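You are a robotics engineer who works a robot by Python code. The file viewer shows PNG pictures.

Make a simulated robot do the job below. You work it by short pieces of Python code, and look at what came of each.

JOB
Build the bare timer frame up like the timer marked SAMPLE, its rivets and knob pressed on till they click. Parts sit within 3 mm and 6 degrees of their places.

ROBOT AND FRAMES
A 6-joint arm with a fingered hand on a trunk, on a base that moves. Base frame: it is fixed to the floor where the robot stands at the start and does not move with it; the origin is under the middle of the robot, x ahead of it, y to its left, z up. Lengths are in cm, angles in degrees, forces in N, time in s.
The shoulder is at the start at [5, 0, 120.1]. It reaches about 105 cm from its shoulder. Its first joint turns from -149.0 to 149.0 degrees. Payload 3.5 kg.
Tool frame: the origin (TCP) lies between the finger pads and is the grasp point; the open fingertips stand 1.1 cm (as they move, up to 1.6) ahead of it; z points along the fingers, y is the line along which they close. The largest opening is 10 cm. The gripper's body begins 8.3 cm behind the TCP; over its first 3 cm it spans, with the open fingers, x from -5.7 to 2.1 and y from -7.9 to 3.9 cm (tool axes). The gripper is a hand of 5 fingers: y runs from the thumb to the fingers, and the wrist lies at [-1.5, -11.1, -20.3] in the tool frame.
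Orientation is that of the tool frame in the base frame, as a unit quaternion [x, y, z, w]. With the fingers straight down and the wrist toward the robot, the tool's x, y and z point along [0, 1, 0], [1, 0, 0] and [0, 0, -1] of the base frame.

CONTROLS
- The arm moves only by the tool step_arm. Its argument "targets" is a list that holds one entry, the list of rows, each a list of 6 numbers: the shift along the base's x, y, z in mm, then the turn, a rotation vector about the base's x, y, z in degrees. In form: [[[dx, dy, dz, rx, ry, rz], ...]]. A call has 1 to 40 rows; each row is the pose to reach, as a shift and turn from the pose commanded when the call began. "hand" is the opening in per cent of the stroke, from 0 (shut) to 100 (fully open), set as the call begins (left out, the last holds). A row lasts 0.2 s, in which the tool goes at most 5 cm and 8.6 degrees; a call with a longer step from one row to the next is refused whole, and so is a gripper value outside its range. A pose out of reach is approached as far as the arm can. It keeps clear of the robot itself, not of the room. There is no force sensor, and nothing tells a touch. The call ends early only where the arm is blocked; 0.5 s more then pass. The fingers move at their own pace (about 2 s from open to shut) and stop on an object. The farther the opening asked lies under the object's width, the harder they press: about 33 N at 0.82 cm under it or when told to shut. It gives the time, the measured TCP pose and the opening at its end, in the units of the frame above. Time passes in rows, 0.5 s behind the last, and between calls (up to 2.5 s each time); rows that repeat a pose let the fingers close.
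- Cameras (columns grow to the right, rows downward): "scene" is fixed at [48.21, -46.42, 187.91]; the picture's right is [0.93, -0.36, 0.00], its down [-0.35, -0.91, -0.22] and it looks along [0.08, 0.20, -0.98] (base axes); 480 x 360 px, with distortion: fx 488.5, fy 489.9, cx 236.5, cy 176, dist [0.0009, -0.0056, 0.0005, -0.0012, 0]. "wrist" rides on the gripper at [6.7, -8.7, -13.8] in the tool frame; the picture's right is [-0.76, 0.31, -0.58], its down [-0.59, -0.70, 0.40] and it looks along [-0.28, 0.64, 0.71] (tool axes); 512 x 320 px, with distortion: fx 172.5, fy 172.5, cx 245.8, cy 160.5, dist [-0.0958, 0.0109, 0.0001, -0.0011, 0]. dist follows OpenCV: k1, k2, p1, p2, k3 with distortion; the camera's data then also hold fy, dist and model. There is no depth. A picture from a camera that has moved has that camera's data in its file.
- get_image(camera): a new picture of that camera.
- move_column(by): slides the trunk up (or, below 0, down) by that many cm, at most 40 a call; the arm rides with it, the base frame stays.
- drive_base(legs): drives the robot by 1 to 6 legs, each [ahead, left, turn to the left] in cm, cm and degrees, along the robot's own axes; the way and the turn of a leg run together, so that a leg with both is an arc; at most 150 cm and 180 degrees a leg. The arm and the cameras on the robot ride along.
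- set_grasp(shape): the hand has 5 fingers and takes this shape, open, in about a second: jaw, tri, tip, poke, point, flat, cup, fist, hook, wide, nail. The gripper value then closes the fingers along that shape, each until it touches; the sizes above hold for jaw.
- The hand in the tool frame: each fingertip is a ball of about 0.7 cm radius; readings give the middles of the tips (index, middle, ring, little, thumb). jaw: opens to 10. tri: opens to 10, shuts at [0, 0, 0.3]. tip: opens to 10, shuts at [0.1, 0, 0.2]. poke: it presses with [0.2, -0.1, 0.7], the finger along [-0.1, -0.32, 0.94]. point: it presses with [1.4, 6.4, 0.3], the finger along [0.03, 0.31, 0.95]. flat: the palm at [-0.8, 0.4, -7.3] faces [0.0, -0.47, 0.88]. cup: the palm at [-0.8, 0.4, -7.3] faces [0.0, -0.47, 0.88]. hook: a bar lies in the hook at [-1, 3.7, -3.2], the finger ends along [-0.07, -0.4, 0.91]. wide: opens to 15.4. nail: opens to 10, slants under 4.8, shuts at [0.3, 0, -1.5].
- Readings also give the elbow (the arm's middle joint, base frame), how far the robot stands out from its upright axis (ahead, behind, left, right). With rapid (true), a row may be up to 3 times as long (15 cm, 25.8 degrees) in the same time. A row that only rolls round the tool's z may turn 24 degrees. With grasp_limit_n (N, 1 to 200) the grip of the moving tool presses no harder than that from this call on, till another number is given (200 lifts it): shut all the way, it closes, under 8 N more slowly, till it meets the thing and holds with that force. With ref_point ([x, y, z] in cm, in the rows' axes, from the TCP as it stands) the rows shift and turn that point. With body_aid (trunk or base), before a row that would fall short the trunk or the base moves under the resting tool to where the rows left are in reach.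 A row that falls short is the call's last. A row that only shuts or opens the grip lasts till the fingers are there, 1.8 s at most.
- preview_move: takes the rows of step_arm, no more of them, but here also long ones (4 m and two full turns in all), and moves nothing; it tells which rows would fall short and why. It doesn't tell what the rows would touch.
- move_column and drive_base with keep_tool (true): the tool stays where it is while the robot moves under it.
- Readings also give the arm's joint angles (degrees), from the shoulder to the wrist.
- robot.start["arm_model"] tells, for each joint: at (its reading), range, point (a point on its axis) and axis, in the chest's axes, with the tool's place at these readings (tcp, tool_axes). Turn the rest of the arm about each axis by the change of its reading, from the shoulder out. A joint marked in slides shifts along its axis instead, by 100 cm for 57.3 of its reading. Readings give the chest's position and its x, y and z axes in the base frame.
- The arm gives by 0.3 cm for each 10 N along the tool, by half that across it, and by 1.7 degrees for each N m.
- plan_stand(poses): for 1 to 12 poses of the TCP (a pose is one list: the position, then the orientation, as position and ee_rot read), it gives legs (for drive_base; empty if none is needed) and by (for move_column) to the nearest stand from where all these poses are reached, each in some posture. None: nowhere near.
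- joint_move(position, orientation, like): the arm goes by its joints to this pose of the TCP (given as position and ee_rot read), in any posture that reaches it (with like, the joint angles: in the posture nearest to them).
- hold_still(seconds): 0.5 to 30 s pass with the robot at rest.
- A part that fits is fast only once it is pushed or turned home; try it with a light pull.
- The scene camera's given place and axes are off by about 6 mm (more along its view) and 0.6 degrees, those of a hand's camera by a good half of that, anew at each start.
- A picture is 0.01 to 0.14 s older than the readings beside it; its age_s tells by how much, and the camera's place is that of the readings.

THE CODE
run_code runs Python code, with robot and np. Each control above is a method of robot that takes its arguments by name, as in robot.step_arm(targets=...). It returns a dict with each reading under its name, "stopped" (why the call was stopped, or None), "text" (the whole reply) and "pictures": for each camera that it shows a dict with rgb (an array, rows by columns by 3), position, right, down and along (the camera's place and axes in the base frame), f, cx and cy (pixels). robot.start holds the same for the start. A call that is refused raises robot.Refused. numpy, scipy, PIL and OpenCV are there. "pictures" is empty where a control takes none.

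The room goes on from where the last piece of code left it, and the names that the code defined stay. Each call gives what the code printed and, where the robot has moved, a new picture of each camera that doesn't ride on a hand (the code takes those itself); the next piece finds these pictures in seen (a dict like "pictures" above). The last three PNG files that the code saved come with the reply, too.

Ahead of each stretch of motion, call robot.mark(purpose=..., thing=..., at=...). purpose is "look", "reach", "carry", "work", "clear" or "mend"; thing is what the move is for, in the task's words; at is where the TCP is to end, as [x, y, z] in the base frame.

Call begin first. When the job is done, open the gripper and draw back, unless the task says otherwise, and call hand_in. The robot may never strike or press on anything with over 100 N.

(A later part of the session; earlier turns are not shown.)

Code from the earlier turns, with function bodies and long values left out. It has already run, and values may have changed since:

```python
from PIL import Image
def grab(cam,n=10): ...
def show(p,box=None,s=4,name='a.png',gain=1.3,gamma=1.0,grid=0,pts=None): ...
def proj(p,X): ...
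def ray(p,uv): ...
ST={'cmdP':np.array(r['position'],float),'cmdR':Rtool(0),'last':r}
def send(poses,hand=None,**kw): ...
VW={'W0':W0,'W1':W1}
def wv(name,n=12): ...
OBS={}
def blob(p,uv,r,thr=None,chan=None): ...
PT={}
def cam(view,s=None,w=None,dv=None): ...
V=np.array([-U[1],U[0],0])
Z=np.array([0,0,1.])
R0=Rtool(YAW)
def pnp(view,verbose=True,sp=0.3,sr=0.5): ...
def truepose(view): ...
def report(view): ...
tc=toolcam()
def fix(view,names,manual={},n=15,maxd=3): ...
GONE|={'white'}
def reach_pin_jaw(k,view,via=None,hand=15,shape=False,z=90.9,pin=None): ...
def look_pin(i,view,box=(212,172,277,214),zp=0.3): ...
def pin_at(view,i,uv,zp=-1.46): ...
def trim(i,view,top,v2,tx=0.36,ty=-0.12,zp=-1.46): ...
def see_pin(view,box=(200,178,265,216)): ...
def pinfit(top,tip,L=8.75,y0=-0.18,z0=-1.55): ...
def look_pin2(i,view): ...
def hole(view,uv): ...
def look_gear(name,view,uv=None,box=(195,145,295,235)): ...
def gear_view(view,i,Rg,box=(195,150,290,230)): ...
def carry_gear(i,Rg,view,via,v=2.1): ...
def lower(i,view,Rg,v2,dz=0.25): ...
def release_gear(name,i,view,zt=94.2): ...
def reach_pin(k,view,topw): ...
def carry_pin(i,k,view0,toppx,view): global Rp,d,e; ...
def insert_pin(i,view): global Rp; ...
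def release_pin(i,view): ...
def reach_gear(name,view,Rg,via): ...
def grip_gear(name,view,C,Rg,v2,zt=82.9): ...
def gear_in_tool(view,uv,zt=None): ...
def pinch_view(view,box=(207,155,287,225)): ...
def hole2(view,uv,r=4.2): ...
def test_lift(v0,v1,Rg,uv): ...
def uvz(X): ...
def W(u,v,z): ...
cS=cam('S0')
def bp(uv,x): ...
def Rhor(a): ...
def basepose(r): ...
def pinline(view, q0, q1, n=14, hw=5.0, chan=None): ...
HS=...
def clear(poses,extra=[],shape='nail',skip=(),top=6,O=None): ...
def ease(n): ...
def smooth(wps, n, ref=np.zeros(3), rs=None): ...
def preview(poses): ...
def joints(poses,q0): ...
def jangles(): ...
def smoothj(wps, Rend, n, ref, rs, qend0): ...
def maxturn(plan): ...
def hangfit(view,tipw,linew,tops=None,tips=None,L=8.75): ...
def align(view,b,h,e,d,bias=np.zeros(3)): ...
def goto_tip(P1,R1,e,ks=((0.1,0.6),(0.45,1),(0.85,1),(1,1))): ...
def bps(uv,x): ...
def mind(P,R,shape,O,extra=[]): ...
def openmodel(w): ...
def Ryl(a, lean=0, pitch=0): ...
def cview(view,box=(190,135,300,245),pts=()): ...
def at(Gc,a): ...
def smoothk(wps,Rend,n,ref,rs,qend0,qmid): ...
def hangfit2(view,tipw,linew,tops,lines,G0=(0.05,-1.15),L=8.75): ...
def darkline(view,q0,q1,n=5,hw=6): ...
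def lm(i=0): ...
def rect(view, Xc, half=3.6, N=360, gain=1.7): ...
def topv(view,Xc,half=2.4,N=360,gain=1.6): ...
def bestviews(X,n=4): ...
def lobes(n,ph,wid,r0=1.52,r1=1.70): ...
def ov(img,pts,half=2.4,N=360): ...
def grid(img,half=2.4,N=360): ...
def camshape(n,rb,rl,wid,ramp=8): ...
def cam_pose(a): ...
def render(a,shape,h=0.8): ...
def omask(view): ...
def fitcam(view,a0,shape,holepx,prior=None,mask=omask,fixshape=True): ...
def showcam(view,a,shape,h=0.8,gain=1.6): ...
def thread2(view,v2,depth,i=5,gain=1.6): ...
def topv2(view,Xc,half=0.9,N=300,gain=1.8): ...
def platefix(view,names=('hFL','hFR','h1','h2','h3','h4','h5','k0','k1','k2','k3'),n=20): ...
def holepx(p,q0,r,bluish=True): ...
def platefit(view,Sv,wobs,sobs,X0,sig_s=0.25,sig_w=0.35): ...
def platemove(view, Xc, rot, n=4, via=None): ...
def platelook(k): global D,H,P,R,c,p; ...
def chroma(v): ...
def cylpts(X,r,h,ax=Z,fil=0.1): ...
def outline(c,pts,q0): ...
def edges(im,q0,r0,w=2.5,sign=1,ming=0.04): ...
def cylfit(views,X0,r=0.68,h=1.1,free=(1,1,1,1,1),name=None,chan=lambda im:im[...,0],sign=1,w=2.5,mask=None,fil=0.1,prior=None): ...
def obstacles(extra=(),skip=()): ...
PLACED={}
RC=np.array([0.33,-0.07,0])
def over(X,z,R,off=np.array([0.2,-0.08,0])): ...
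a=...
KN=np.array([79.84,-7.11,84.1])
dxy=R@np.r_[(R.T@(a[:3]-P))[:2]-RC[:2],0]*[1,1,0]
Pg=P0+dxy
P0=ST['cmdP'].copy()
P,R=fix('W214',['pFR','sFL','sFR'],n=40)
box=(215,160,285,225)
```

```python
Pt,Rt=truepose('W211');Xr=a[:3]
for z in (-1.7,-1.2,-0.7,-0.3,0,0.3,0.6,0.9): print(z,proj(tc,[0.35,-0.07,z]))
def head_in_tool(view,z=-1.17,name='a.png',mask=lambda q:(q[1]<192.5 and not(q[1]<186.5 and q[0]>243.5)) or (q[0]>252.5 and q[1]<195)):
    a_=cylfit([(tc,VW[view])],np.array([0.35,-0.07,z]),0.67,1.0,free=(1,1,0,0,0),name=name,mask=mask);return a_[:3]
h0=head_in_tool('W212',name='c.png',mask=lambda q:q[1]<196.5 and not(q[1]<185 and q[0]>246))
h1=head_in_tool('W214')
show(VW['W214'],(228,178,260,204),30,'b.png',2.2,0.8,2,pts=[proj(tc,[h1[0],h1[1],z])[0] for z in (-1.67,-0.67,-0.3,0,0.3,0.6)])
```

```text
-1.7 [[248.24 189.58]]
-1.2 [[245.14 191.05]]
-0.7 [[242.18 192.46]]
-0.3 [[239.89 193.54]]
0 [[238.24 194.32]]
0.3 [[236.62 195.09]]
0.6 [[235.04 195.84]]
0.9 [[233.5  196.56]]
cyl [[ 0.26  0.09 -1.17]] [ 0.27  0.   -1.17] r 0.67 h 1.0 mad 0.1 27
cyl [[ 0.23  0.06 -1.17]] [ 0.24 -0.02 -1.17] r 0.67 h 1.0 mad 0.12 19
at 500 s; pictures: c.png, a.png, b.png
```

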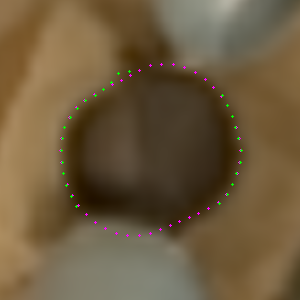

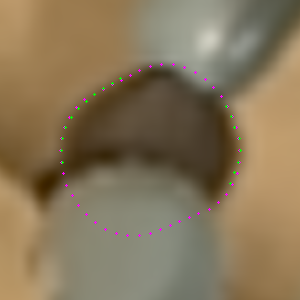

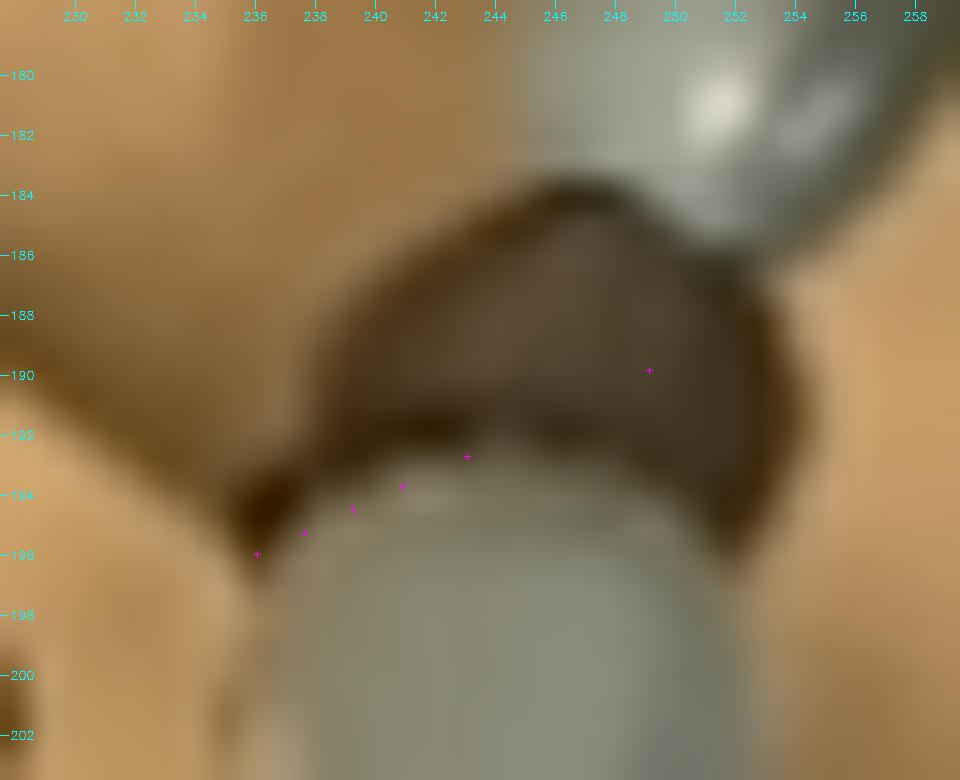

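```python
GONE.add('r1')
RH=np.array([0.27,-0.06,-1.23])
def overR(X,z,R,h,off=np.array([0.18,-0.11,0])):
    P=X-R@np.r_[h[:2],0]-off;P[2]=z;return P
Pg=overR(PT['pFR'].copy(),93.5,R0,RH)
plan=smooth(([W(75.8,15.6,92.5),W(71.5,17.8,95.0),Pg+Z*0.8,Pg],R0),14,np.zeros(3),[0.5,1,1,1])
ex=[(np.r_[RH[:2],0.3],0.3),(RH,0.7)]
clear(plan,ex,shape='n10',top=6)
send(plan);print(ST['last']['fingertips'])
VW['S215']=grab('scene',30)
P,R=fix('W215',['pFL','pNL','r2','r3','r4','sNL','sNR','sFL','sFR','k2','k3'],n=40);c=cam('W215')
print('post in tool',R.T@(PT['pFR']-P))
show(VW['W215'],None,2,'a.png',gain=1.3)
show(VW['W215'],(212,175,262,215),20,'b.png',1.7,0.8,5,pts=[proj(tc,[RH[0],RH[1],z])[0] for z in (-1.73,-0.73,0,0.5)]+[proj(c,PT['pFR']+Z*z)[0] for z in (0,0.38)])
show(VW['S215'],(235,35,295,85),16,'c.png',1.6,0.9,5,pts=[proj(cS,PT['pFR'])[0]])
```

```text
max step 1.8 max turn 0.0
[('top', (0.5, 13, (0.3, -0.1, 0.3))), ('pFR', (0.91, 13, (0.3, -0.1, 0.3))), ('rrack', (2.41, 0, (0.3, -0.1, 0.3))), ('pin1', (2.42, 13, (0.0, -3.3, -2.0))), ('sample', (2.94, 0, (0.7, 3.6, -5.4))), ('pin2', (3.92, 13, (0.0, -3.3, -2.0)))]
t 502.9 pos [70.43 -4.99 93.51] err [ 0.09 -0.09  0.01] rot [-0.03 -0.16 -0.04] w 0.84 stopped None
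[[0.39, 1.06, -1.44], [-0.84, -1.61, -4.6], [-2.36, -1.89, -5.31], [-3.22, -1.74, -5.99], [0.25, -1.3, -1.49]]
W215 dv [ 0.13  0.02  0.05 -0.08 -0.01 -0.03] sd [0.02 0.03 0.06 0.11 0.1  0.09] rms 0.93
{'pFL': (-0.1, -0.1), 'r2': (0.7, 1.5), 'r4': (2.2, -1.0), 'sFL': (-0.3, -0.1), 'sFR': (0.1, 0.0)}
W215 true [70.56 -4.94 93.52] true-cmd [ 0.21 -0.03  0.02] rot [-0.19 -0.04  0.06] read-cmd [ 0.09 -0.09  0.01]
post in tool [ 0.19 -0.07  1.53]
at 503 s; pictures: scene, a.png, b.png, c.png
```

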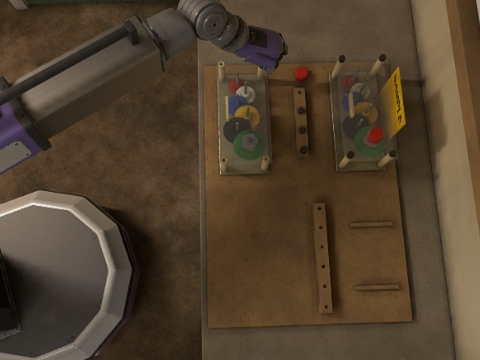

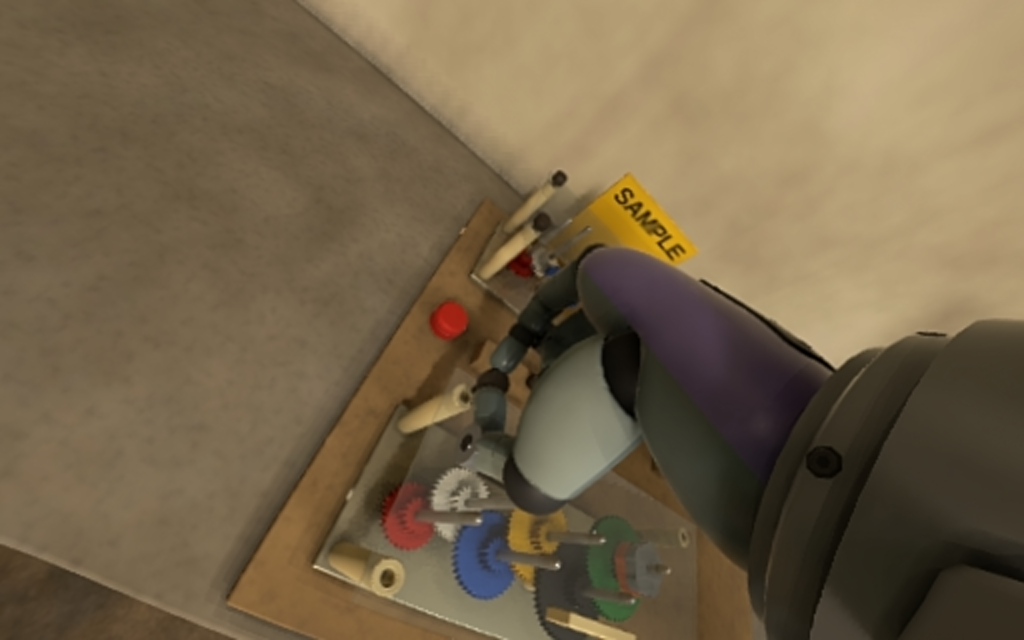

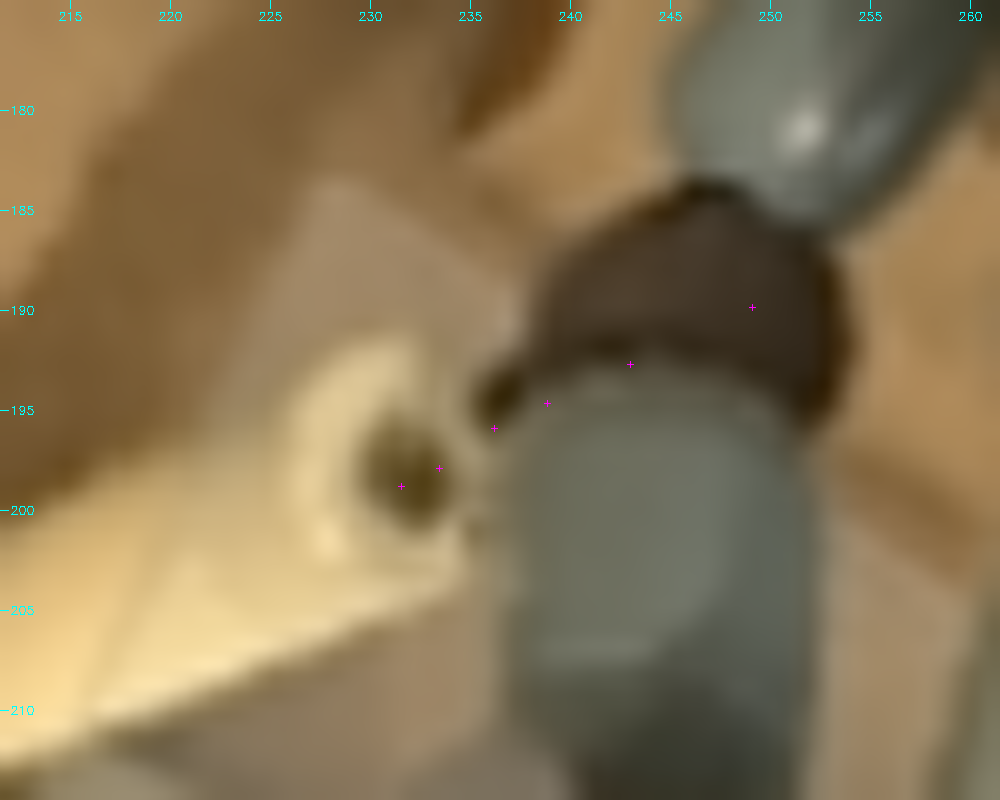

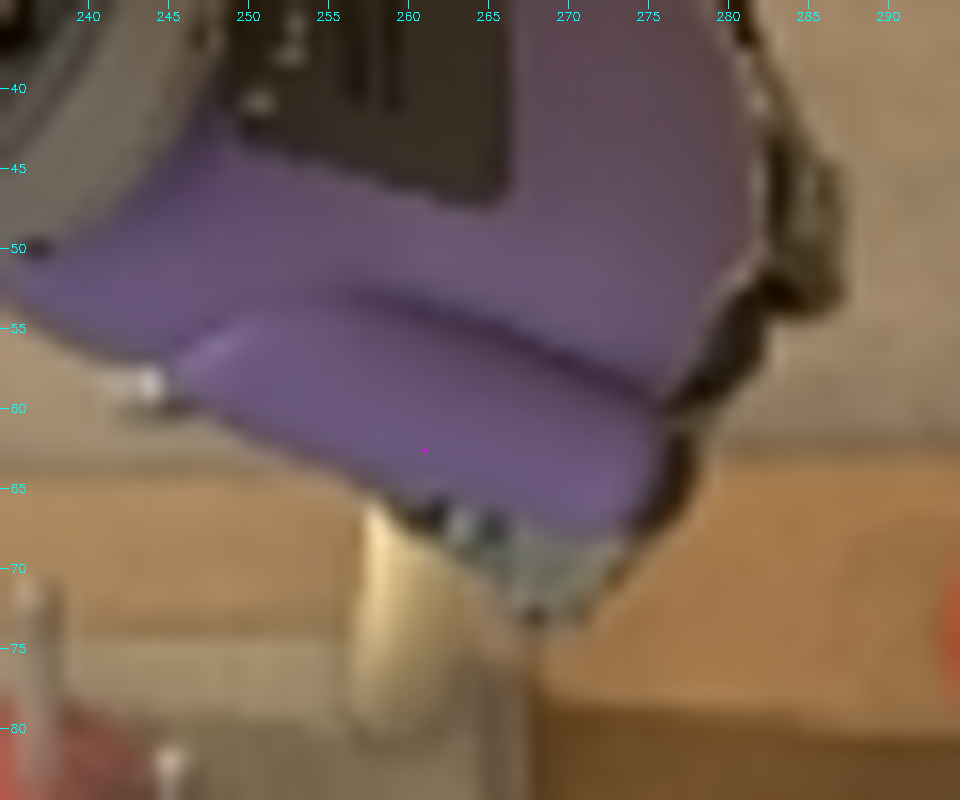

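```python
for k in ['r2','r4']: OBS.pop(('W215',k),None)
q=blob(VW['W215'],np.array([232,198.2]),4.2);print(q)
OBS[('W215','pFR')]=(q,0.3);pnp('W215',sp=0.1,sr=0.1);P,R=report('W215')
def at_z(q,z): d=ray(tc,q)[0];return tc['position']+d*(z-tc['position'][2])/d[2]
ht=R.T@(PT['pFR']-P);print(ht,at_z(q,ht[2]))
ht=at_z(q,ht[2])
dxy=R@np.r_[ht[:2]-RH[:2],0]*[1,1,0];print(dxy)
P0=ST['cmdP']+dxy
send([(np.r_[P0[:2],z],R0) for z in (93.4,93.0,92.7,92.45,92.2,92.0)]);print(ST['last']['fingertips'])
P,R=fix('W216',['pFL','sFL','sFR'],n=40);c=cam('W216');print('post in tool',R.T@(PT['pFR']-P))
box=(218,172,268,212)
Image.fromarray(np.hstack([show(VW[v],box,12,'b.png',1.8,0.8,5) for v in('W215','W216')])).save('b.png')
head_in_tool('W216',-1.23)
```

```text
[232.36 198.46]
W215 dv [ 0.12  0.02 -0.03 -0.01 -0.03  0.02] sd [0.02 0.03 0.05 0.1  0.1  0.09] rms 0.27
{'pFL': (0.2, -0.1), 'sFL': (0.1, -0.3), 'sFR': (0.5, -0.2), 'pFR': (-0.4, 0.1)}
W215 true [70.55 -4.94 93.44] true-cmd [ 0.21 -0.03 -0.06] rot [-0.12 -0.06  0.12] read-cmd [ 0.09 -0.09  0.01]
[ 0.19 -0.06  1.45] [ 0.16 -0.03  1.45]
[-0.01 -0.12  0.  ]
t 504.6 pos [70.6  -5.11 91.98] err [ 0.26 -0.09 -0.02] rot [-0.03 -0.16 -0.04] w 0.85 stopped None
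[[0.39, 1.06, -1.44], [-0.84, -1.61, -4.6], [-2.36, -1.89, -5.31], [-3.22, -1.74, -5.99], [0.25, -1.3, -1.49]]
W216 dv [ 0.05  0.1  -0.07 -0.   -0.01 -0.03] sd [0.02 0.03 0.06 0.1  0.09 0.09] rms 0.11
{'pFL': (-0.1, -0.0), 'sFL': (-0.1, 0.0), 'sFR': (0.2, 0.2)}
W216 true [70.55 -5.1  91.9 ] true-cmd [ 0.21 -0.08 -0.1 ] rot [-0.19 -0.17  0.13] read-cmd [ 0.26 -0.09 -0.02]
post in tool [ 0.34 -0.11 -0.09]
cyl [[ 0.32  0.05 -1.23]] [ 0.32 -0.06 -1.23] r 0.67 h 1.0 mad 0.08 19
at 505 s; pictures: scene, b.png, a.png
```

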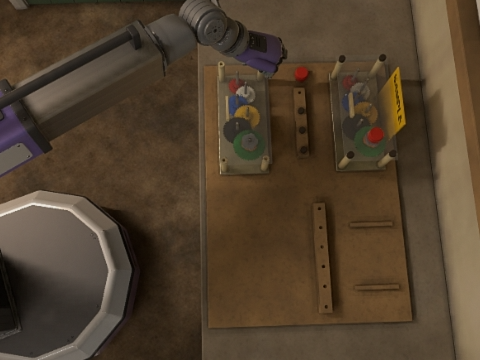

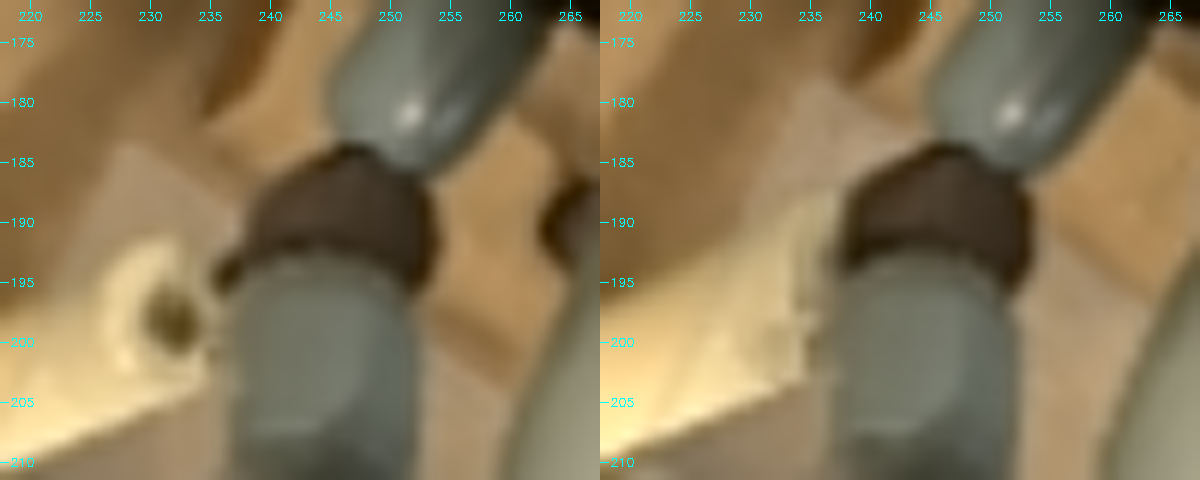

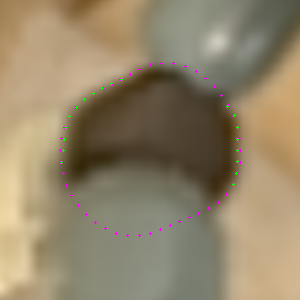

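```python
robot.mark(purpose='work',thing='rivet',at=[70.4,-5.0,91.6])
P0=ST['cmdP'].copy()
send([(np.r_[P0[:2],z],R0) for z in (91.85,91.7,91.62)]);print(ST['last']['fingertips'])
P,R=fix('W217',['pFL','sFL','sFR'],n=40);c=cam('W217');print('post in tool',R.T@(PT['pFR']-P))
Image.fromarray(np.hstack([show(VW[v],box,12,'b.png',1.8,0.8,5) for v in('W216','W217')])).save('b.png')
MK=lambda q:(q[1]<192.5 and not(q[1]<186.5 and q[0]>243.5)) or (q[0]>252.5 and q[1]<195)
a=cylfit(['W217'],np.r_[PT['pFR'][:2],93.0],0.67,1.0,free=(0,0,1,0,0),name='a.png',mask=MK)
a=cylfit(['W216'],np.r_[PT['pFR'][:2],93.0],0.67,1.0,free=(0,0,1,0,0),mask=MK)
```

```text
t 505.4 pos [70.62 -5.12 91.75] err [ 0.28 -0.1   0.13] rot [-0.03 -0.16 -0.04] w 0.86 stopped None
[[0.39, 1.06, -1.44], [-0.84, -1.61, -4.6], [-2.36, -1.89, -5.31], [-3.22, -1.74, -5.99], [0.25, -1.3, -1.49]]
W217 dv [-0.11  0.05  0.07 -0.01 -0.03 -0.01] sd [0.02 0.03 0.06 0.1  0.1  0.09] rms 0.17
{'pFL': (-0.1, 0.1), 'sFL': (0.3, -0.2), 'sFR': (0.2, -0.0)}
W217 true [70.56 -5.13 91.65] true-cmd [ 0.22 -0.11  0.03] rot [-0.16 -0.07  0.1 ] read-cmd [ 0.28 -0.1   0.13]
post in tool [ 0.37 -0.13 -0.34]
cyl [[68.09 19.08 93.04]] [70.56 -4.74 93.04] r 0.67 h 1.0 mad 0.09 20
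cyl [[68.09 19.08 93.18]] [70.56 -4.74 93.18] r 0.67 h 1.0 mad 0.2 19
at 505 s; pictures: scene, b.png, a.png
```

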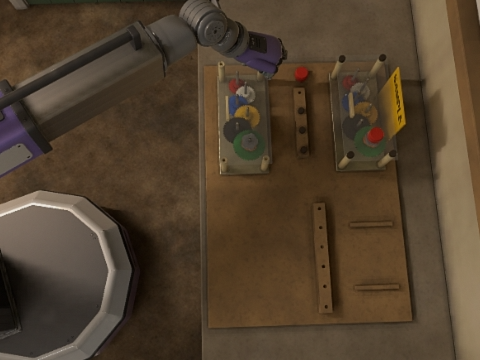

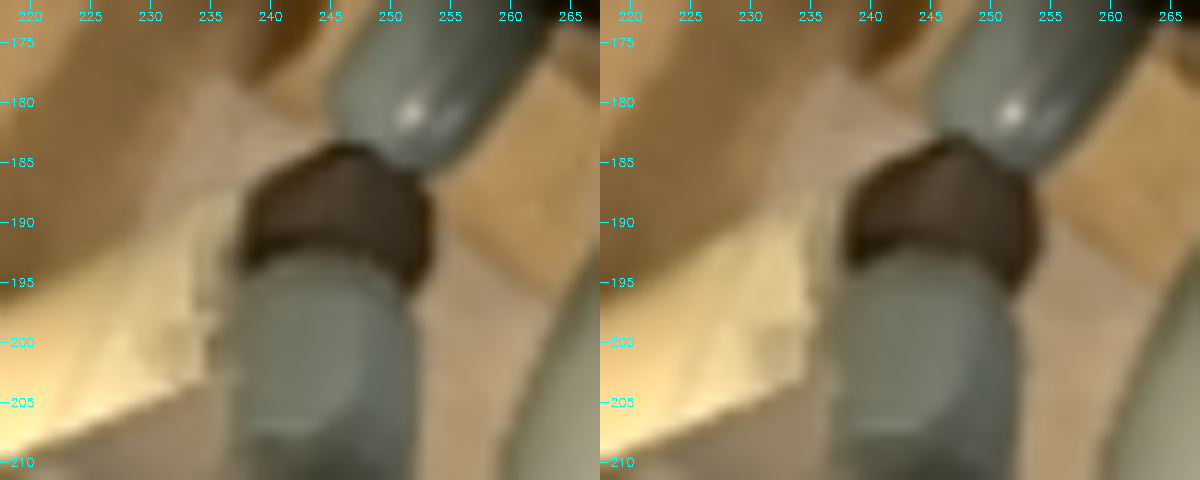

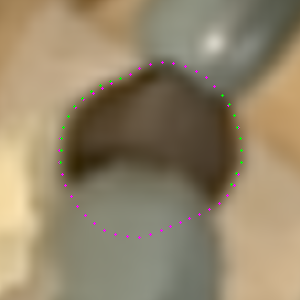

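```python
P0=ST['cmdP'].copy()
send([(P0,R0)]+[(np.r_[P0[:2],z],R0) for z in (92.2,93.0,93.4)],21,grasp_limit_n=200);print(ST['last']['fingertips'])
P,R=fix('W218',['pFL','sFL','sFR'],n=40);c=cam('W218');print('post in tool',R.T@(PT['pFR']-P))
show(VW['W218'],(215,172,265,212),18,'b.png',1.8,0.8,5)
a=cylfit(['W218'],np.r_[PT['pFR'][:2],93.0],0.67,1.0,free=(0,0,1,0,0),name='a.png',mask=lambda q:not(q[1]>196 and q[0]>234))
a=cylfit(['W218'],np.r_[PT['pFR'][:2],93.0],0.67,1.0,free=(1,1,1,0,0),prior=np.array([0.04,0.04,1]),mask=lambda q:not(q[1]>196 and q[0]>234))
```

```text
t 507.4 pos [70.61 -5.19 93.27] err [ 0.27 -0.17 -0.13] rot [-0.03 -0.16 -0.04] w 2.19 stopped None
[[0.42, 1.81, -1.33], [-0.96, -1.21, -3.21], [-2.29, -1.69, -4.13], [-3.29, -1.6, -4.93], [0.17, -1.87, -1.62]]
W218 dv [ 0.    0.18  0.03 -0.01 -0.04 -0.02] sd [0.02 0.03 0.07 0.1  0.1  0.09] rms 0.22
{'pFL': (-0.1, 0.0), 'sFL': (0.0, -0.2), 'sFR': (0.5, -0.2)}
W218 true [70.44 -5.1  93.27] true-cmd [ 0.1  -0.08 -0.13] rot [-0.18 -0.04  0.06] read-cmd [ 0.27 -0.17 -0.13]
post in tool [ 0.38 -0.01  1.28]
cyl [[68.09 19.08 92.97]] [70.56 -4.74 92.97] r 0.67 h 1.0 mad 0.5 34
cyl [[68.16 19.12 92.93]] [70.63 -4.73 92.93] r 0.67 h 1.0 mad 0.11 38
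at 507 s; pictures: scene, b.png, a.png
```

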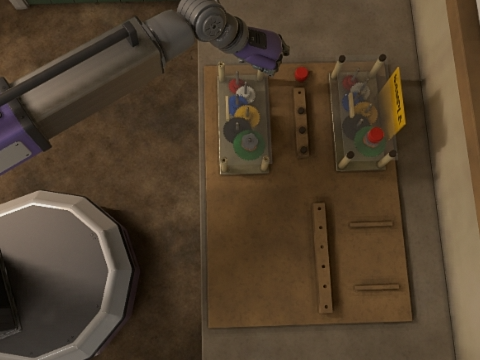

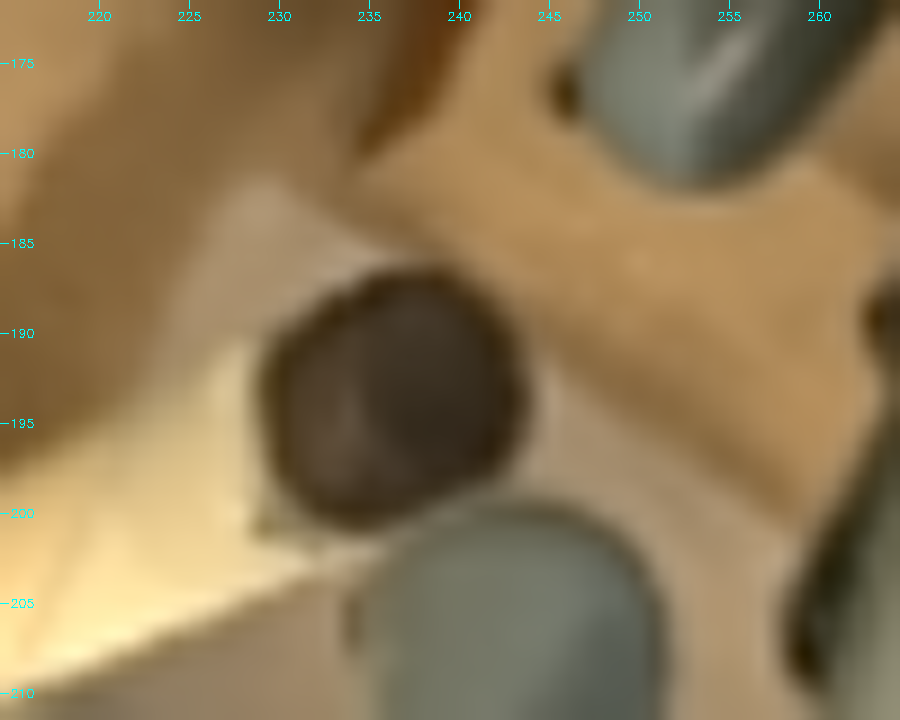

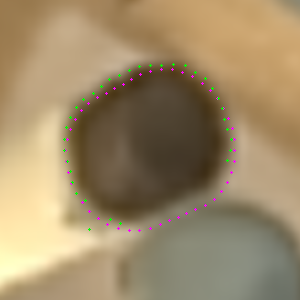

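```python
P0=ST['cmdP'].copy()+R@np.array([0.05,0.0,0])
send([(ST['cmdP'],R0)]+[(np.r_[P0[:2],z],R0) for z in (93.0,92.7,92.4,92.15,92.0)],0);print(ST['last']['fingertips'])
P,R=fix('W219',['pFL','sFL','sFR'],n=30);c=cam('W219');print('post in tool',R.T@(PT['pFR']-P))
show(VW['W219'],(215,165,275,225),15,'b.png',1.8,0.8,5)
```

```text
t 510.0 pos [70.44 -5.07 92.3 ] err [ 0.09 -0.1   0.3 ] rot [ 0.04 -0.25  0.12] w 0.01 stopped None
[[0.5, 0.22, -1.77], [-0.83, -1.54, -4.24], [-2.34, -1.91, -4.8], [-3.1, -1.7, -5.75], [0.22, -0.61, -1.83]]
W219 dv [ 0.04  0.08 -0.01 -0.01 -0.03 -0.03] sd [0.02 0.03 0.06 0.1  0.1  0.09] rms 0.17
{'pFL': (-0.1, -0.0), 'sFL': (-0.0, -0.0), 'sFR': (0.4, -0.1)}
W219 true [70.41 -4.95 92.29] true-cmd [0.06 0.03 0.29] rot [-0.14 -0.22  0.17] read-cmd [ 0.09 -0.1   0.3 ]
post in tool [0.24 0.07 0.3 ]
at 510 s; pictures: scene, b.png
```

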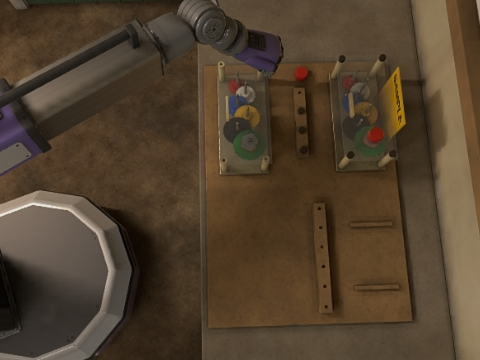

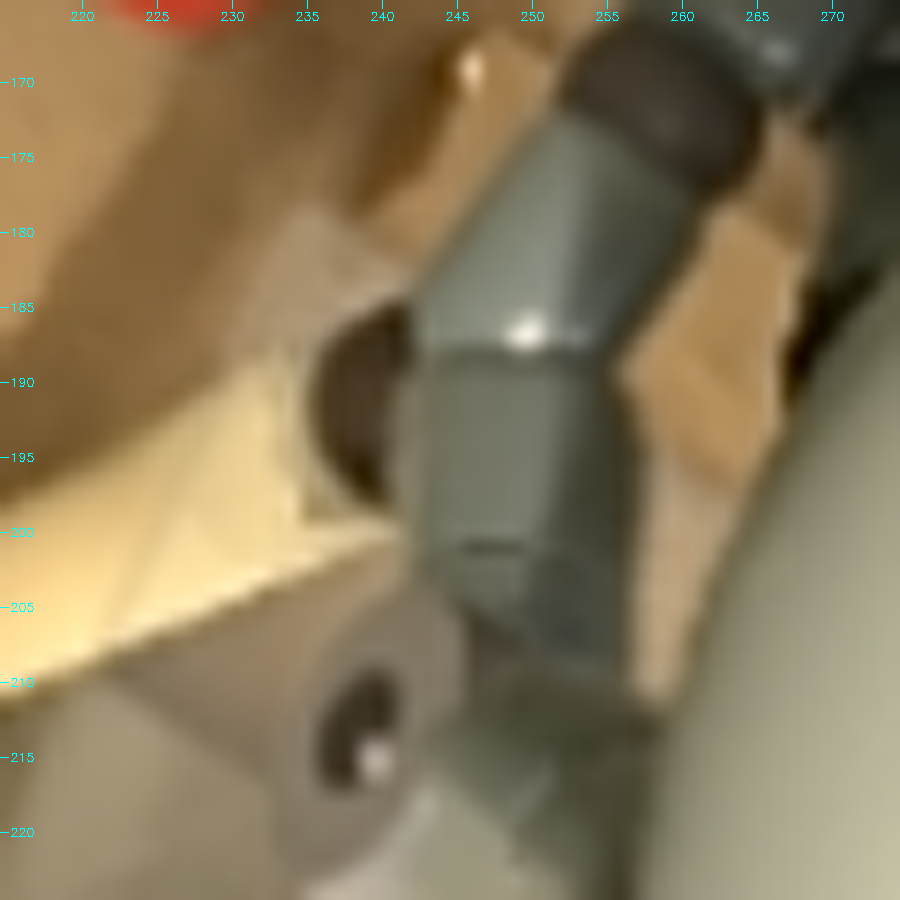

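```python
P0=ST['cmdP'].copy()
send([(np.r_[P0[:2],z],R0) for z in (91.75,91.5,91.35)]);print(ST['last']['fingertips'])
P,R=fix('W220',['pFL','sFL','sFR'],n=30);c=cam('W220');print('post in tool',R.T@(PT['pFR']-P))
Image.fromarray(np.hstack([show(VW[v],(215,165,275,225),10,'b.png',1.8,0.8,5) for v in('W219','W220')])).save('b.png')
```

```text
t 510.9 pos [70.45 -5.16 92.24] err [ 0.1  -0.19  0.89] rot [-0.08 -0.48  0.12] w 0.01 stopped None
[[0.52, 0.25, -1.93], [-0.84, -1.57, -4.89], [-2.28, -1.95, -5.42], [-3.21, -1.7, -6.33], [0.22, -0.61, -1.83]]
W220 dv [-0.01  0.08  0.02 -0.01 -0.01  0.01] sd [0.02 0.03 0.06 0.1  0.1  0.09] rms 0.14
{'pFL': (-0.0, 0.0), 'sFL': (-0.2, -0.2), 'sFR': (0.1, -0.2)}
W220 true [70.4  -4.95 92.23] true-cmd [0.05 0.02 0.88] rot [ 0.05 -0.5   0.12] read-cmd [ 0.1  -0.19  0.89]
post in tool [0.25 0.07 0.24]
at 511 s; pictures: scene, b.png
```

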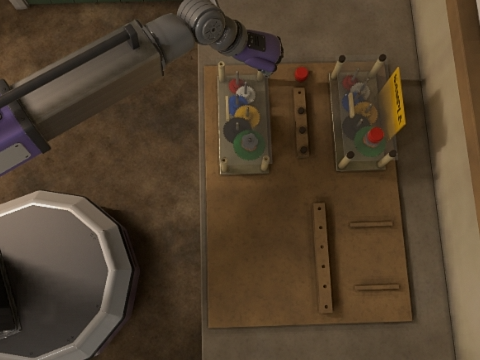

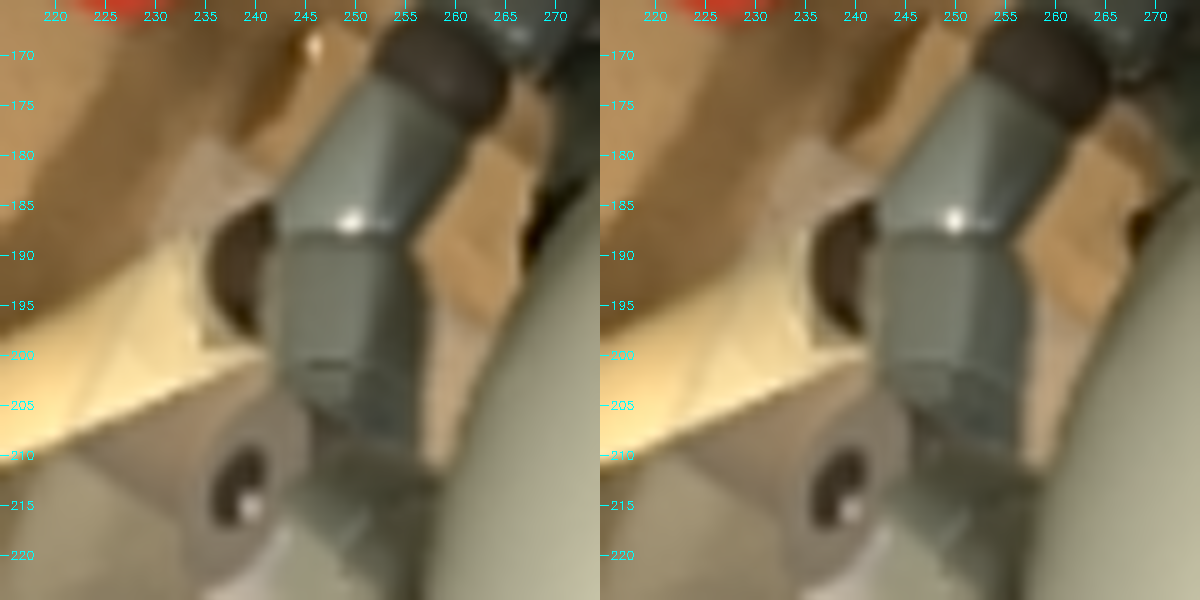

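```python
P0=ST['cmdP'].copy()
send([(np.r_[P0[:2],z],R0) for z in (92.1,92.75)])
P1=P0+V*0.02
send([(np.r_[P1[:2],z],R0) for z in (92.95,93.0,92.9,92.3,91.85,91.75)],21);print(ST['last']['fingertips'])
P,R=fix('W221',['pFL','sFL','sFR'],n=30);print('post in tool',R.T@(PT['pFR']-P))
a=cylfit(['W221'],np.r_[PT['pFR'][:2],92.9],0.67,1.0,free=(1,1,1,0,0),prior=np.array([0.04,0.04,1]),mask=lambda q:q[1]<196.5 and not(q[1]<185 and q[0]>246),name='a.png')
P1=ST['cmdP'].copy()
send([(P1,R0)],0,grasp_limit_n=5);print(ST['last']['fingertips']);wv('W222',20)
send([(P1+Z*z,R0) for z in (0.15,0.35,0.55)]);print(ST['last']['fingertips'])
P,R=fix('W223',['pFL','sFL','sFR'],n=30)
Image.fromarray(np.hstack([show(VW[v],(222,172,267,212),9,'b.png',1.8,0.8,5) for v in('W221','W222','W223')])).save('b.png')
```

```text
t 511.7 pos [70.59 -5.14 92.65] err [ 0.24 -0.17 -0.1 ] rot [-0.03 -0.16 -0.04] w 0.01 stopped None
t 513.5 pos [70.63 -5.12 91.71] err [ 0.27 -0.16 -0.04] rot [-0.03 -0.16 -0.04] w 2.07 stopped None
[[0.37, 1.82, -1.4], [-0.91, -1.17, -3.15], [-2.4, -1.62, -4.04], [-3.3, -1.59, -4.86], [0.28, -1.79, -1.52]]
W221 dv [ 0.02  0.05  0.03 -0.01 -0.03 -0.03] sd [0.02 0.03 0.06 0.1  0.1  0.09] rms 0.2
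{'pFL': (-0.1, -0.0), 'sFL': (0.1, -0.2), 'sFR': (0.4, 0.0)}
W221 true [70.55 -5.06 91.59] true-cmd [ 0.19 -0.1  -0.16] rot [-0.13 -0.04  0.12] read-cmd [ 0.27 -0.16 -0.04]
post in tool [ 0.3  -0.09 -0.41]
cyl [[68.18 19.13 92.88]] [70.65 -4.73 92.88] r 0.67 h 1.0 mad 0.1 35
t 514.8 pos [70.67 -5.14 91.7 ] err [ 0.31 -0.18 -0.05] rot [-0.03 -0.16 -0.04] w 0.93 stopped None
[[0.43, 1.12, -1.52], [-0.89, -1.49, -3.82], [-2.3, -1.8, -4.73], [-3.22, -1.71, -5.64], [0.31, -1.28, -1.63]]
t 516.0 pos [70.58 -5.25 92.24] err [ 0.22 -0.29 -0.06] rot [ 0.07 -0.09  0.12] w 0.63 stopped None
[[0.44, 1.02, -1.53], [-0.77, -1.55, -4.62], [-2.3, -1.9, -5.28], [-3.16, -1.61, -6.0], [0.35, -1.14, -1.45]]
W223 dv [ 0.05 -0.01  0.04 -0.01 -0.02 -0.01] sd [0.02 0.03 0.06 0.1  0.1  0.09] rms 0.12
{'pFL': (-0.0, -0.0), 'sFL': (0.1, -0.1), 'sFR': (0.2, -0.0)}
W223 true [70.54 -5.11 92.2 ] true-cmd [ 0.18 -0.15 -0.1 ] rot [-0.12 -0.03  0.12] read-cmd [ 0.22 -0.29 -0.06]
at 516 s; pictures: scene, a.png, b.png
```

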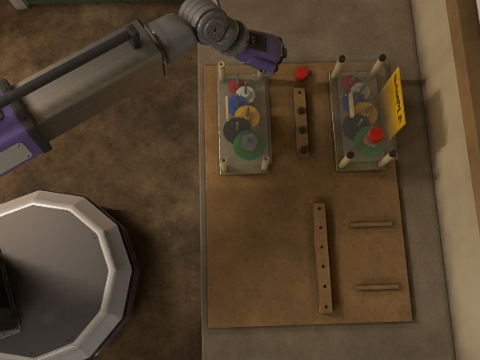

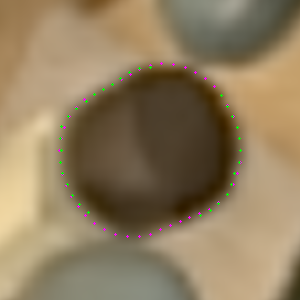

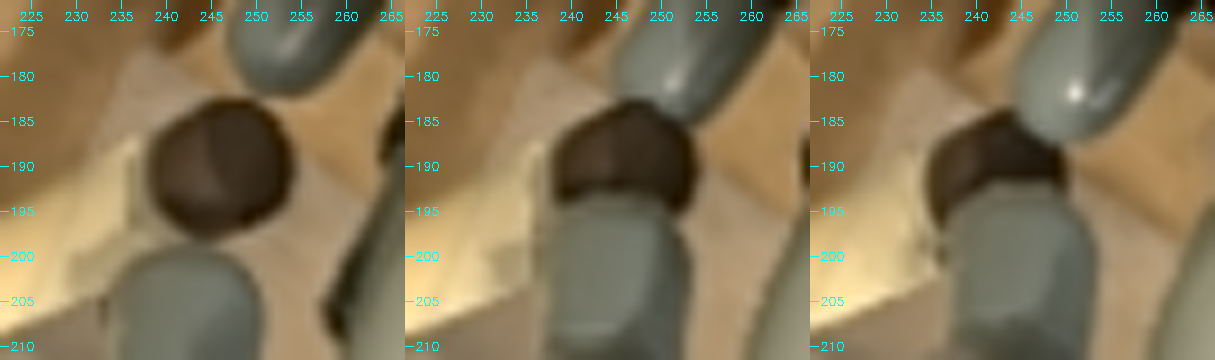

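```python
print([(np.round(a_,2).tolist(),b) for a_,b in HS['n24']][10:])
PLACED['FR']=np.r_[PT['pFR'][:2],93.4]
OFF=np.array([0.19,-0.13,0])
def plan_reach(nm,Rr=R0):
    Pg=over(PT[nm].copy(),84.3,Rr,OFF);P0=ST['cmdP'].copy();a0=uvz(P0)[0];a1=uvz(Pg)[0]
    mid=W(max(a0[0]+2,75.2),a0[1]+(a1[1]-a0[1])*0.85,93.8)
    wps=[P0+Z*1.8]
    if a0[0]<65: wps.append(W(67,a0[1]+(a1[1]-a0[1])*0.45,96))
    wps+=[mid,Pg+Z*3.5,Pg]
    n=15 if a0[0]>65 else 18
    plan=[(P0,ST['cmdR'])]+smooth((wps,Rr),n,np.zeros(3),[0]+[0.5]*(len(wps)-4)+[1,1,1])
    clear(plan[2:],shape='n20',skip=(nm,'rrack'),top=6);return plan
plan=plan_reach('r2')
for P_,R_ in plan: print(uvz(P_),end='')
```

```text
[([0.3, -3.8, -7.5], 1.8), ([0.4, 2.0, -8.3], 2), ([0.4, -1.0, -9.8], 2), ([0.2, -4.0, -11.5], 2.3), ([-3.6, 1.8, -8.3], 2.2), ([-3.6, -1.5, -10.0], 2.2), ([-1.5, -7.0, -15.0], 4.2), ([-1.5, -11.1, -20.3], 5.5), ([6.8, -8.9, -14.6], 2.2), ([4.0, -9.5, -16.0], 1.5), ([-1.0, 2.6, -3.1], 0.85), ([-0.9, -0.4, -3.1], 0.8), ([-0.9, 3.1, -5.4], 0.9), ([-2.6, 2.4, -3.5], 0.85), ([-2.4, -0.7, -3.7], 0.8), ([-2.6, 2.4, -5.6], 0.9), ([-3.9, 1.3, -4.2], 0.85), ([-3.5, -1.2, -4.6], 0.75)]
max step 2.9 max turn 0.0
[('xFR', (1.13, 0, (0.3, 1.7, -1.4))), ('top', (1.29, 10, (-0.3, -5.0, -5.1))), ('tray', (1.72, 13, (0.2, -1.9, -1.5))), ('r3', (1.84, 13, (-2.4, -0.7, -3.8))), ('pin1', (2.23, 0, (0.0, -3.8, -2.0))), ('pFR', (2.43, 0, (0.3, 1.7, -1.4)))]
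[[67.98 18.81 92.3 ]][[67.98 18.81 92.62]][[67.98 18.81 93.51]][[68.  18.8 94.1]][[68.87 17.92 94.08]][[70.62 16.15 94.04]][[72.67 14.1  93.98]][[74.43 12.35 93.88]][[75.4  11.47 93.68]][[76.03 10.93 92.26]][[76.52 10.53 90.  ]][[76.72 10.37 87.85]][[76.72 10.37 86.3 ]][[76.72 10.37 85.21]][[76.72 10.37 84.55]][[76.72 10.37 84.3 ]]
at 516 s; pictures: none, as the robot has not moved
```

```python
def plan_reach(nm,Rr=R0):
    Pg=over(PT[nm].copy(),84.3,Rr,OFF);P0=ST['cmdP'].copy();a0=uvz(P0)[0];a1=uvz(Pg)[0];dv=a1[1]-a0[1]
    wps=[W(a0[0]+0.15,a0[1],a0[2]+1.9),W((a0[0]+75)/2,a0[1]+dv*0.45,95.4),W(75.6,a0[1]+dv*0.9,92.8),Pg+Z*3.2,Pg]
    n=15 if a0[0]>65 and abs(dv)<10 else 18
    plan=[(P0,ST['cmdR'])]+smooth((wps,Rr),n,np.zeros(3),[0,0.5,1,1,1])
    clear(plan[3:],shape='n20',skip=(nm,'rrack'),top=6);return plan
MO=lambda q:q[1]<196.5 and not(q[1]<185 and q[0]>246)
def reach_rivet(nm,k):
    plan=plan_reach(nm);robot.mark(purpose='reach',thing='rivet',at=[float(x) for x in plan[-1][0]])
    send(plan,21,grasp_limit_n=200);print(ST['last']['fingertips'])
    P,R=fix('W%d'%k,[n for n in ['pFR','pNR','sFL','sFR','sNL','k2'] if n[1:] not in PLACED],n=30)
    h=head_in_tool('W%d'%k,-(85.4-P[2]),name='a.png',mask=MO);print('predicted',R.T@(np.r_[PT[nm][:2],85.4]-P))
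    show(VW['W%d'%k],None,2,'b.png',gain=1.4);return h
h=reach_rivet('r2',224)
```

```text
max step 2.45 max turn 0.0
[('top', (1.29, 9, (-0.3, -5.0, -5.1))), ('tray', (1.72, 12, (0.2, -1.9, -1.5))), ('r3', (1.84, 12, (-2.4, -0.7, -3.8))), ('xFR', (1.88, 0, (0.2, -1.9, -1.5))), ('table', (2.62, 12, (0.2, -1.9, -1.5))), ('sample', (2.8, 9, (0.7, 3.7, -5.4)))]
t 520.4 pos [ 76.12 -15.95  84.13] err [ 0.34 -0.11 -0.17] rot [ 0.07 -0.09 -0.04] w 2.18 stopped None
[[0.37, 1.84, -1.44], [-0.75, -1.19, -3.21], [-2.29, -1.74, -4.18], [-3.25, -1.6, -4.86], [0.27, -1.9, -1.43]]
Traceback (most recent call last):
  File "code40", line 23, in fix
    pnp(view,sp=0.1,sr=0.1);return report(view)
    ~~~^^^^^^^^^^^^^^^^^^^^
  File "code18", line 7, in pnp
    r=least_squares(f,np.zeros(6),loss='soft_l1',f_scale=2);DV[view]=r.x
  File "code18", line 6, in f
    def f(d): return np.r_[((proj(cam(view,dv=d),X)-uv)/sg).ravel(),d[:3]/sp,d[3:]/sr]
                             ~~~~^^^^^^^^^^^^^^^^^^
  File "code3", line 9, in proj
    X=np.atleast_2d(np.array(X,float)); c=(X-p['position'])@camR(p)
                                           ~^~~~~~~~~~~~~~
ValueError: operands could not be broadcast together with shapes (1,0) (3,)
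at 520 s; pictures: scene
```

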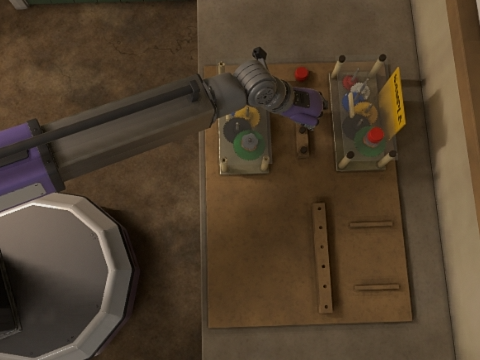

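```python
h=head_in_tool('W224',-1.2,name='a.png',mask=MO)
c=cam('W224')
show(VW['W224'],None,2,'b.png',gain=1.4,pts=[proj(c,PT[n])[0] for n in ['pFR','sFL','sFR','k2','r2']])
print(VW['W224']['tcp'])
```

```text
cyl [[ 0.19  0.05 -1.2 ]] [ 0.2  -0.01 -1.2 ] r 0.67 h 1.0 mad 0.1 27
(array([ 76.12, -15.95,  84.13]), array([[ 0.33,  0.94,  0.  ],
       [ 0.94, -0.33,  0.  ],
       [ 0.  ,  0.  , -1.  ]]))
at 520 s; pictures: a.png, b.png
```

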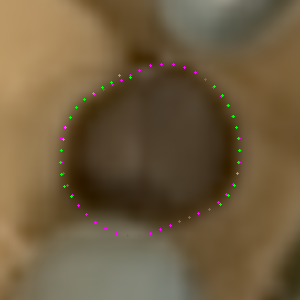

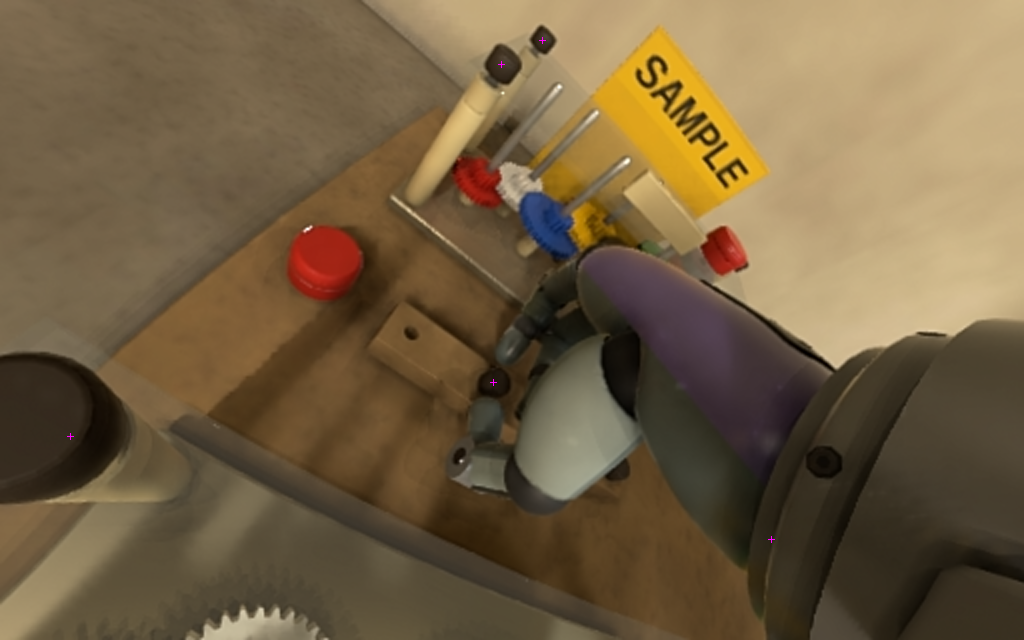

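```python
def take_rivet(h,k):
    d=h[:2]-np.array([0.3,-0.05]);d=np.where(abs(d)>0.05,d,0);Pg=ST['cmdP']+R0@np.r_[d,0];print('shift',d)
    send([(Pg,R0),(Pg,R0)],0,grasp_limit_n=5);print(ST['last']['fingertips'])
    if ST['last']['grip_width']>1.1: send([(Pg,R0)]*2)
    wv('W%d'%k,10)
    robot.mark(purpose='carry',thing='rivet',at=[float(x) for x in TARGET])
    send([(Pg+Z*z,R0) for z in (0.2,0.7,1.4,2.1,2.8)]);print(ST['last']['fingertips'])
    wv('W%d'%(k+1),30);h=head_in_tool('W%d'%(k+1),-1.23)
    Image.fromarray(np.hstack([show(VW['W%d'%v],(222,172,267,212),9,'b.png',1.9,0.8,5) for v in(k-1,k,k+1)])).save('b.png');return h
TARGET=np.r_[PT['pFL'][:2],91.7]
RH=take_rivet(h,225)
```

```text
shift [-0.1  0. ]
t 521.3 pos [ 76.03 -16.15  84.23] err [ 0.29 -0.21 -0.07] rot [ 0.07 -0.09 -0.04] w 1.12 stopped None
[[0.44, 1.22, -1.54], [-0.82, -1.22, -3.29], [-2.29, -1.74, -4.18], [-3.27, -1.57, -4.89], [0.36, -1.46, -1.49]]
t 522.3 pos [ 76.01 -16.13  84.24] err [ 0.27 -0.19 -0.06] rot [ 0.07 -0.09 -0.04] w 0.89 stopped None
t 523.7 pos [ 75.91 -16.09  87.01] err [ 0.17 -0.15 -0.09] rot [ 0.07 -0.09 -0.04] w 0.82 stopped None
[[0.44, 1.22, -1.54], [-0.79, -1.45, -4.73], [-2.29, -1.83, -5.36], [-3.24, -1.75, -6.13], [0.31, -1.35, -1.58]]
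cyl [[ 0.38  0.05 -1.23]] [ 0.38 -0.08 -1.23] r 0.67 h 1.0 mad 0.18 18
at 524 s; pictures: scene, a.png, b.png
```

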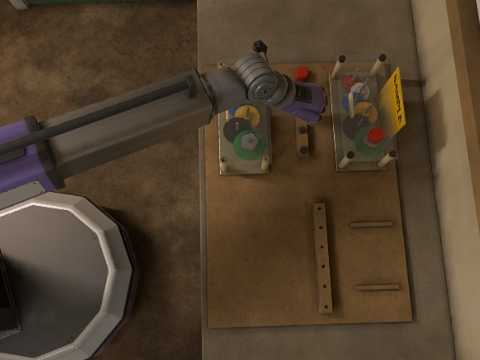

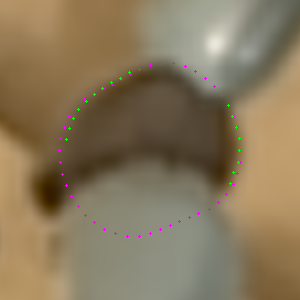

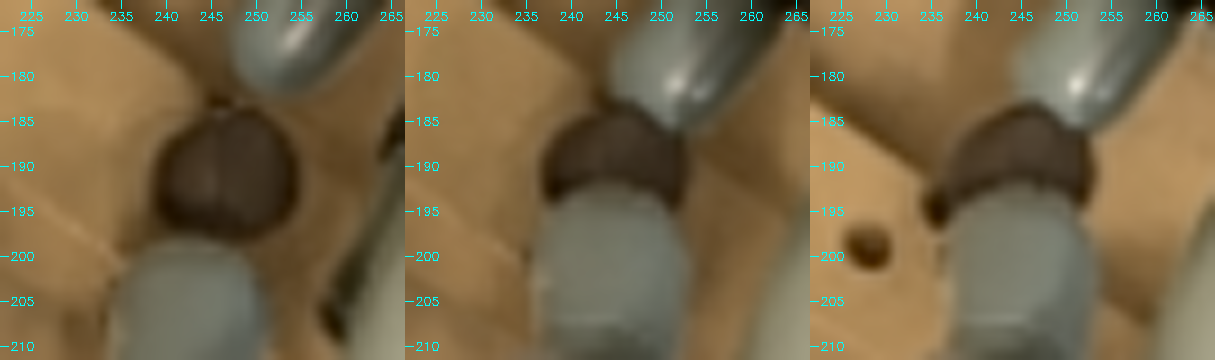

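```python
GONE.add('r2')
def carry_rivet(post,k,names):
    global P,R,c
    Pg=overR(PT[post].copy(),93.45,R0,RH,np.array([0.2,-0.08,0]));a0=uvz(ST['cmdP'])[0];a1=uvz(Pg)[0];dv=a1[1]-a0[1]
    wps=[W(75.9,a0[1]+dv*0.12,92.4),W((74+a1[0])/2,a0[1]+dv*0.6,95.5),Pg+Z*0.9,Pg]
    plan=smooth((wps,R0),16 if a1[0]<65 else 14,np.zeros(3),[0.5,1,1,1])
    clear(plan,[(np.r_[RH[:2],0.1],0.3),(RH,0.7)],shape='n10',top=6)
    send(plan);print(ST['last']['fingertips'])
    P,R=fix('W%d'%k,names,n=40);c=cam('W%d'%k)
    print('post in tool',R.T@(PT[post]-P))
    show(VW['W%d'%k],None,2,'c.png',gain=1.3)
    show(VW['W%d'%k],(212,175,262,215),20,'b.png',1.7,0.8,5,pts=[proj(tc,[RH[0],RH[1],z])[0] for z in (-1.73,-0.73,0.27)]+[proj(c,PT[post]+Z*z)[0] for z in (0,0.38)])
PT['xFR']=np.r_[PT['pFR'][:2],92.87]
carry_rivet('pFL',227,['pFL','sFL','sFR','sNL','sNR','r3','r4','k0','k1','k2','k3'])
print(head_in_tool('W227',-1.23))
```

```text
max step 2.65 max turn 0.0
[('top', (0.65, 15, (0.4, -0.1, 0.1))), ('pFL', (1.06, 15, (0.4, -0.1, 0.1))), ('pin1', (1.7, 10, (0.4, -0.1, 0.1))), ('rrack', (2.19, 0, (0.4, -0.1, 0.1))), ('pin2', (2.54, 9, (0.4, -0.1, 0.1))), ('sample', (2.97, 0, (0.7, 3.6, -5.4)))]
t 527.1 pos [62.48 -2.1  93.44] err [ 0.27  0.06 -0.01] rot [ 0.07 -0.09 -0.04] w 0.81 stopped None
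[[0.44, 1.22, -1.54], [-0.79, -1.45, -4.73], [-2.29, -1.83, -5.36], [-3.24, -1.75, -6.13], [0.32, -1.17, -1.59]]
W227 dv [ 0.04  0.04  0.03 -0.01  0.01  0.05] sd [0.08 0.08 0.07 0.1  0.09 0.1 ] rms 0.67
{'sFL': (-0.1, -0.3), 'sFR': (-0.1, -0.2), 'sNR': (-1.3, -0.3), 'r4': (1.3, 0.3)}
W227 true [62.32 -2.15 93.41] true-cmd [ 0.11  0.01 -0.04] rot [-0.2  -0.04  0.09] read-cmd [ 0.27  0.06 -0.01]
post in tool [0.33 0.04 1.42]
cyl [[ 0.43  0.03 -1.23]] [ 0.41 -0.12 -1.23] r 0.67 h 1.0 mad 0.1 19
[ 0.41 -0.12 -1.23]
at 527 s; pictures: scene, c.png, b.png, a.png
```

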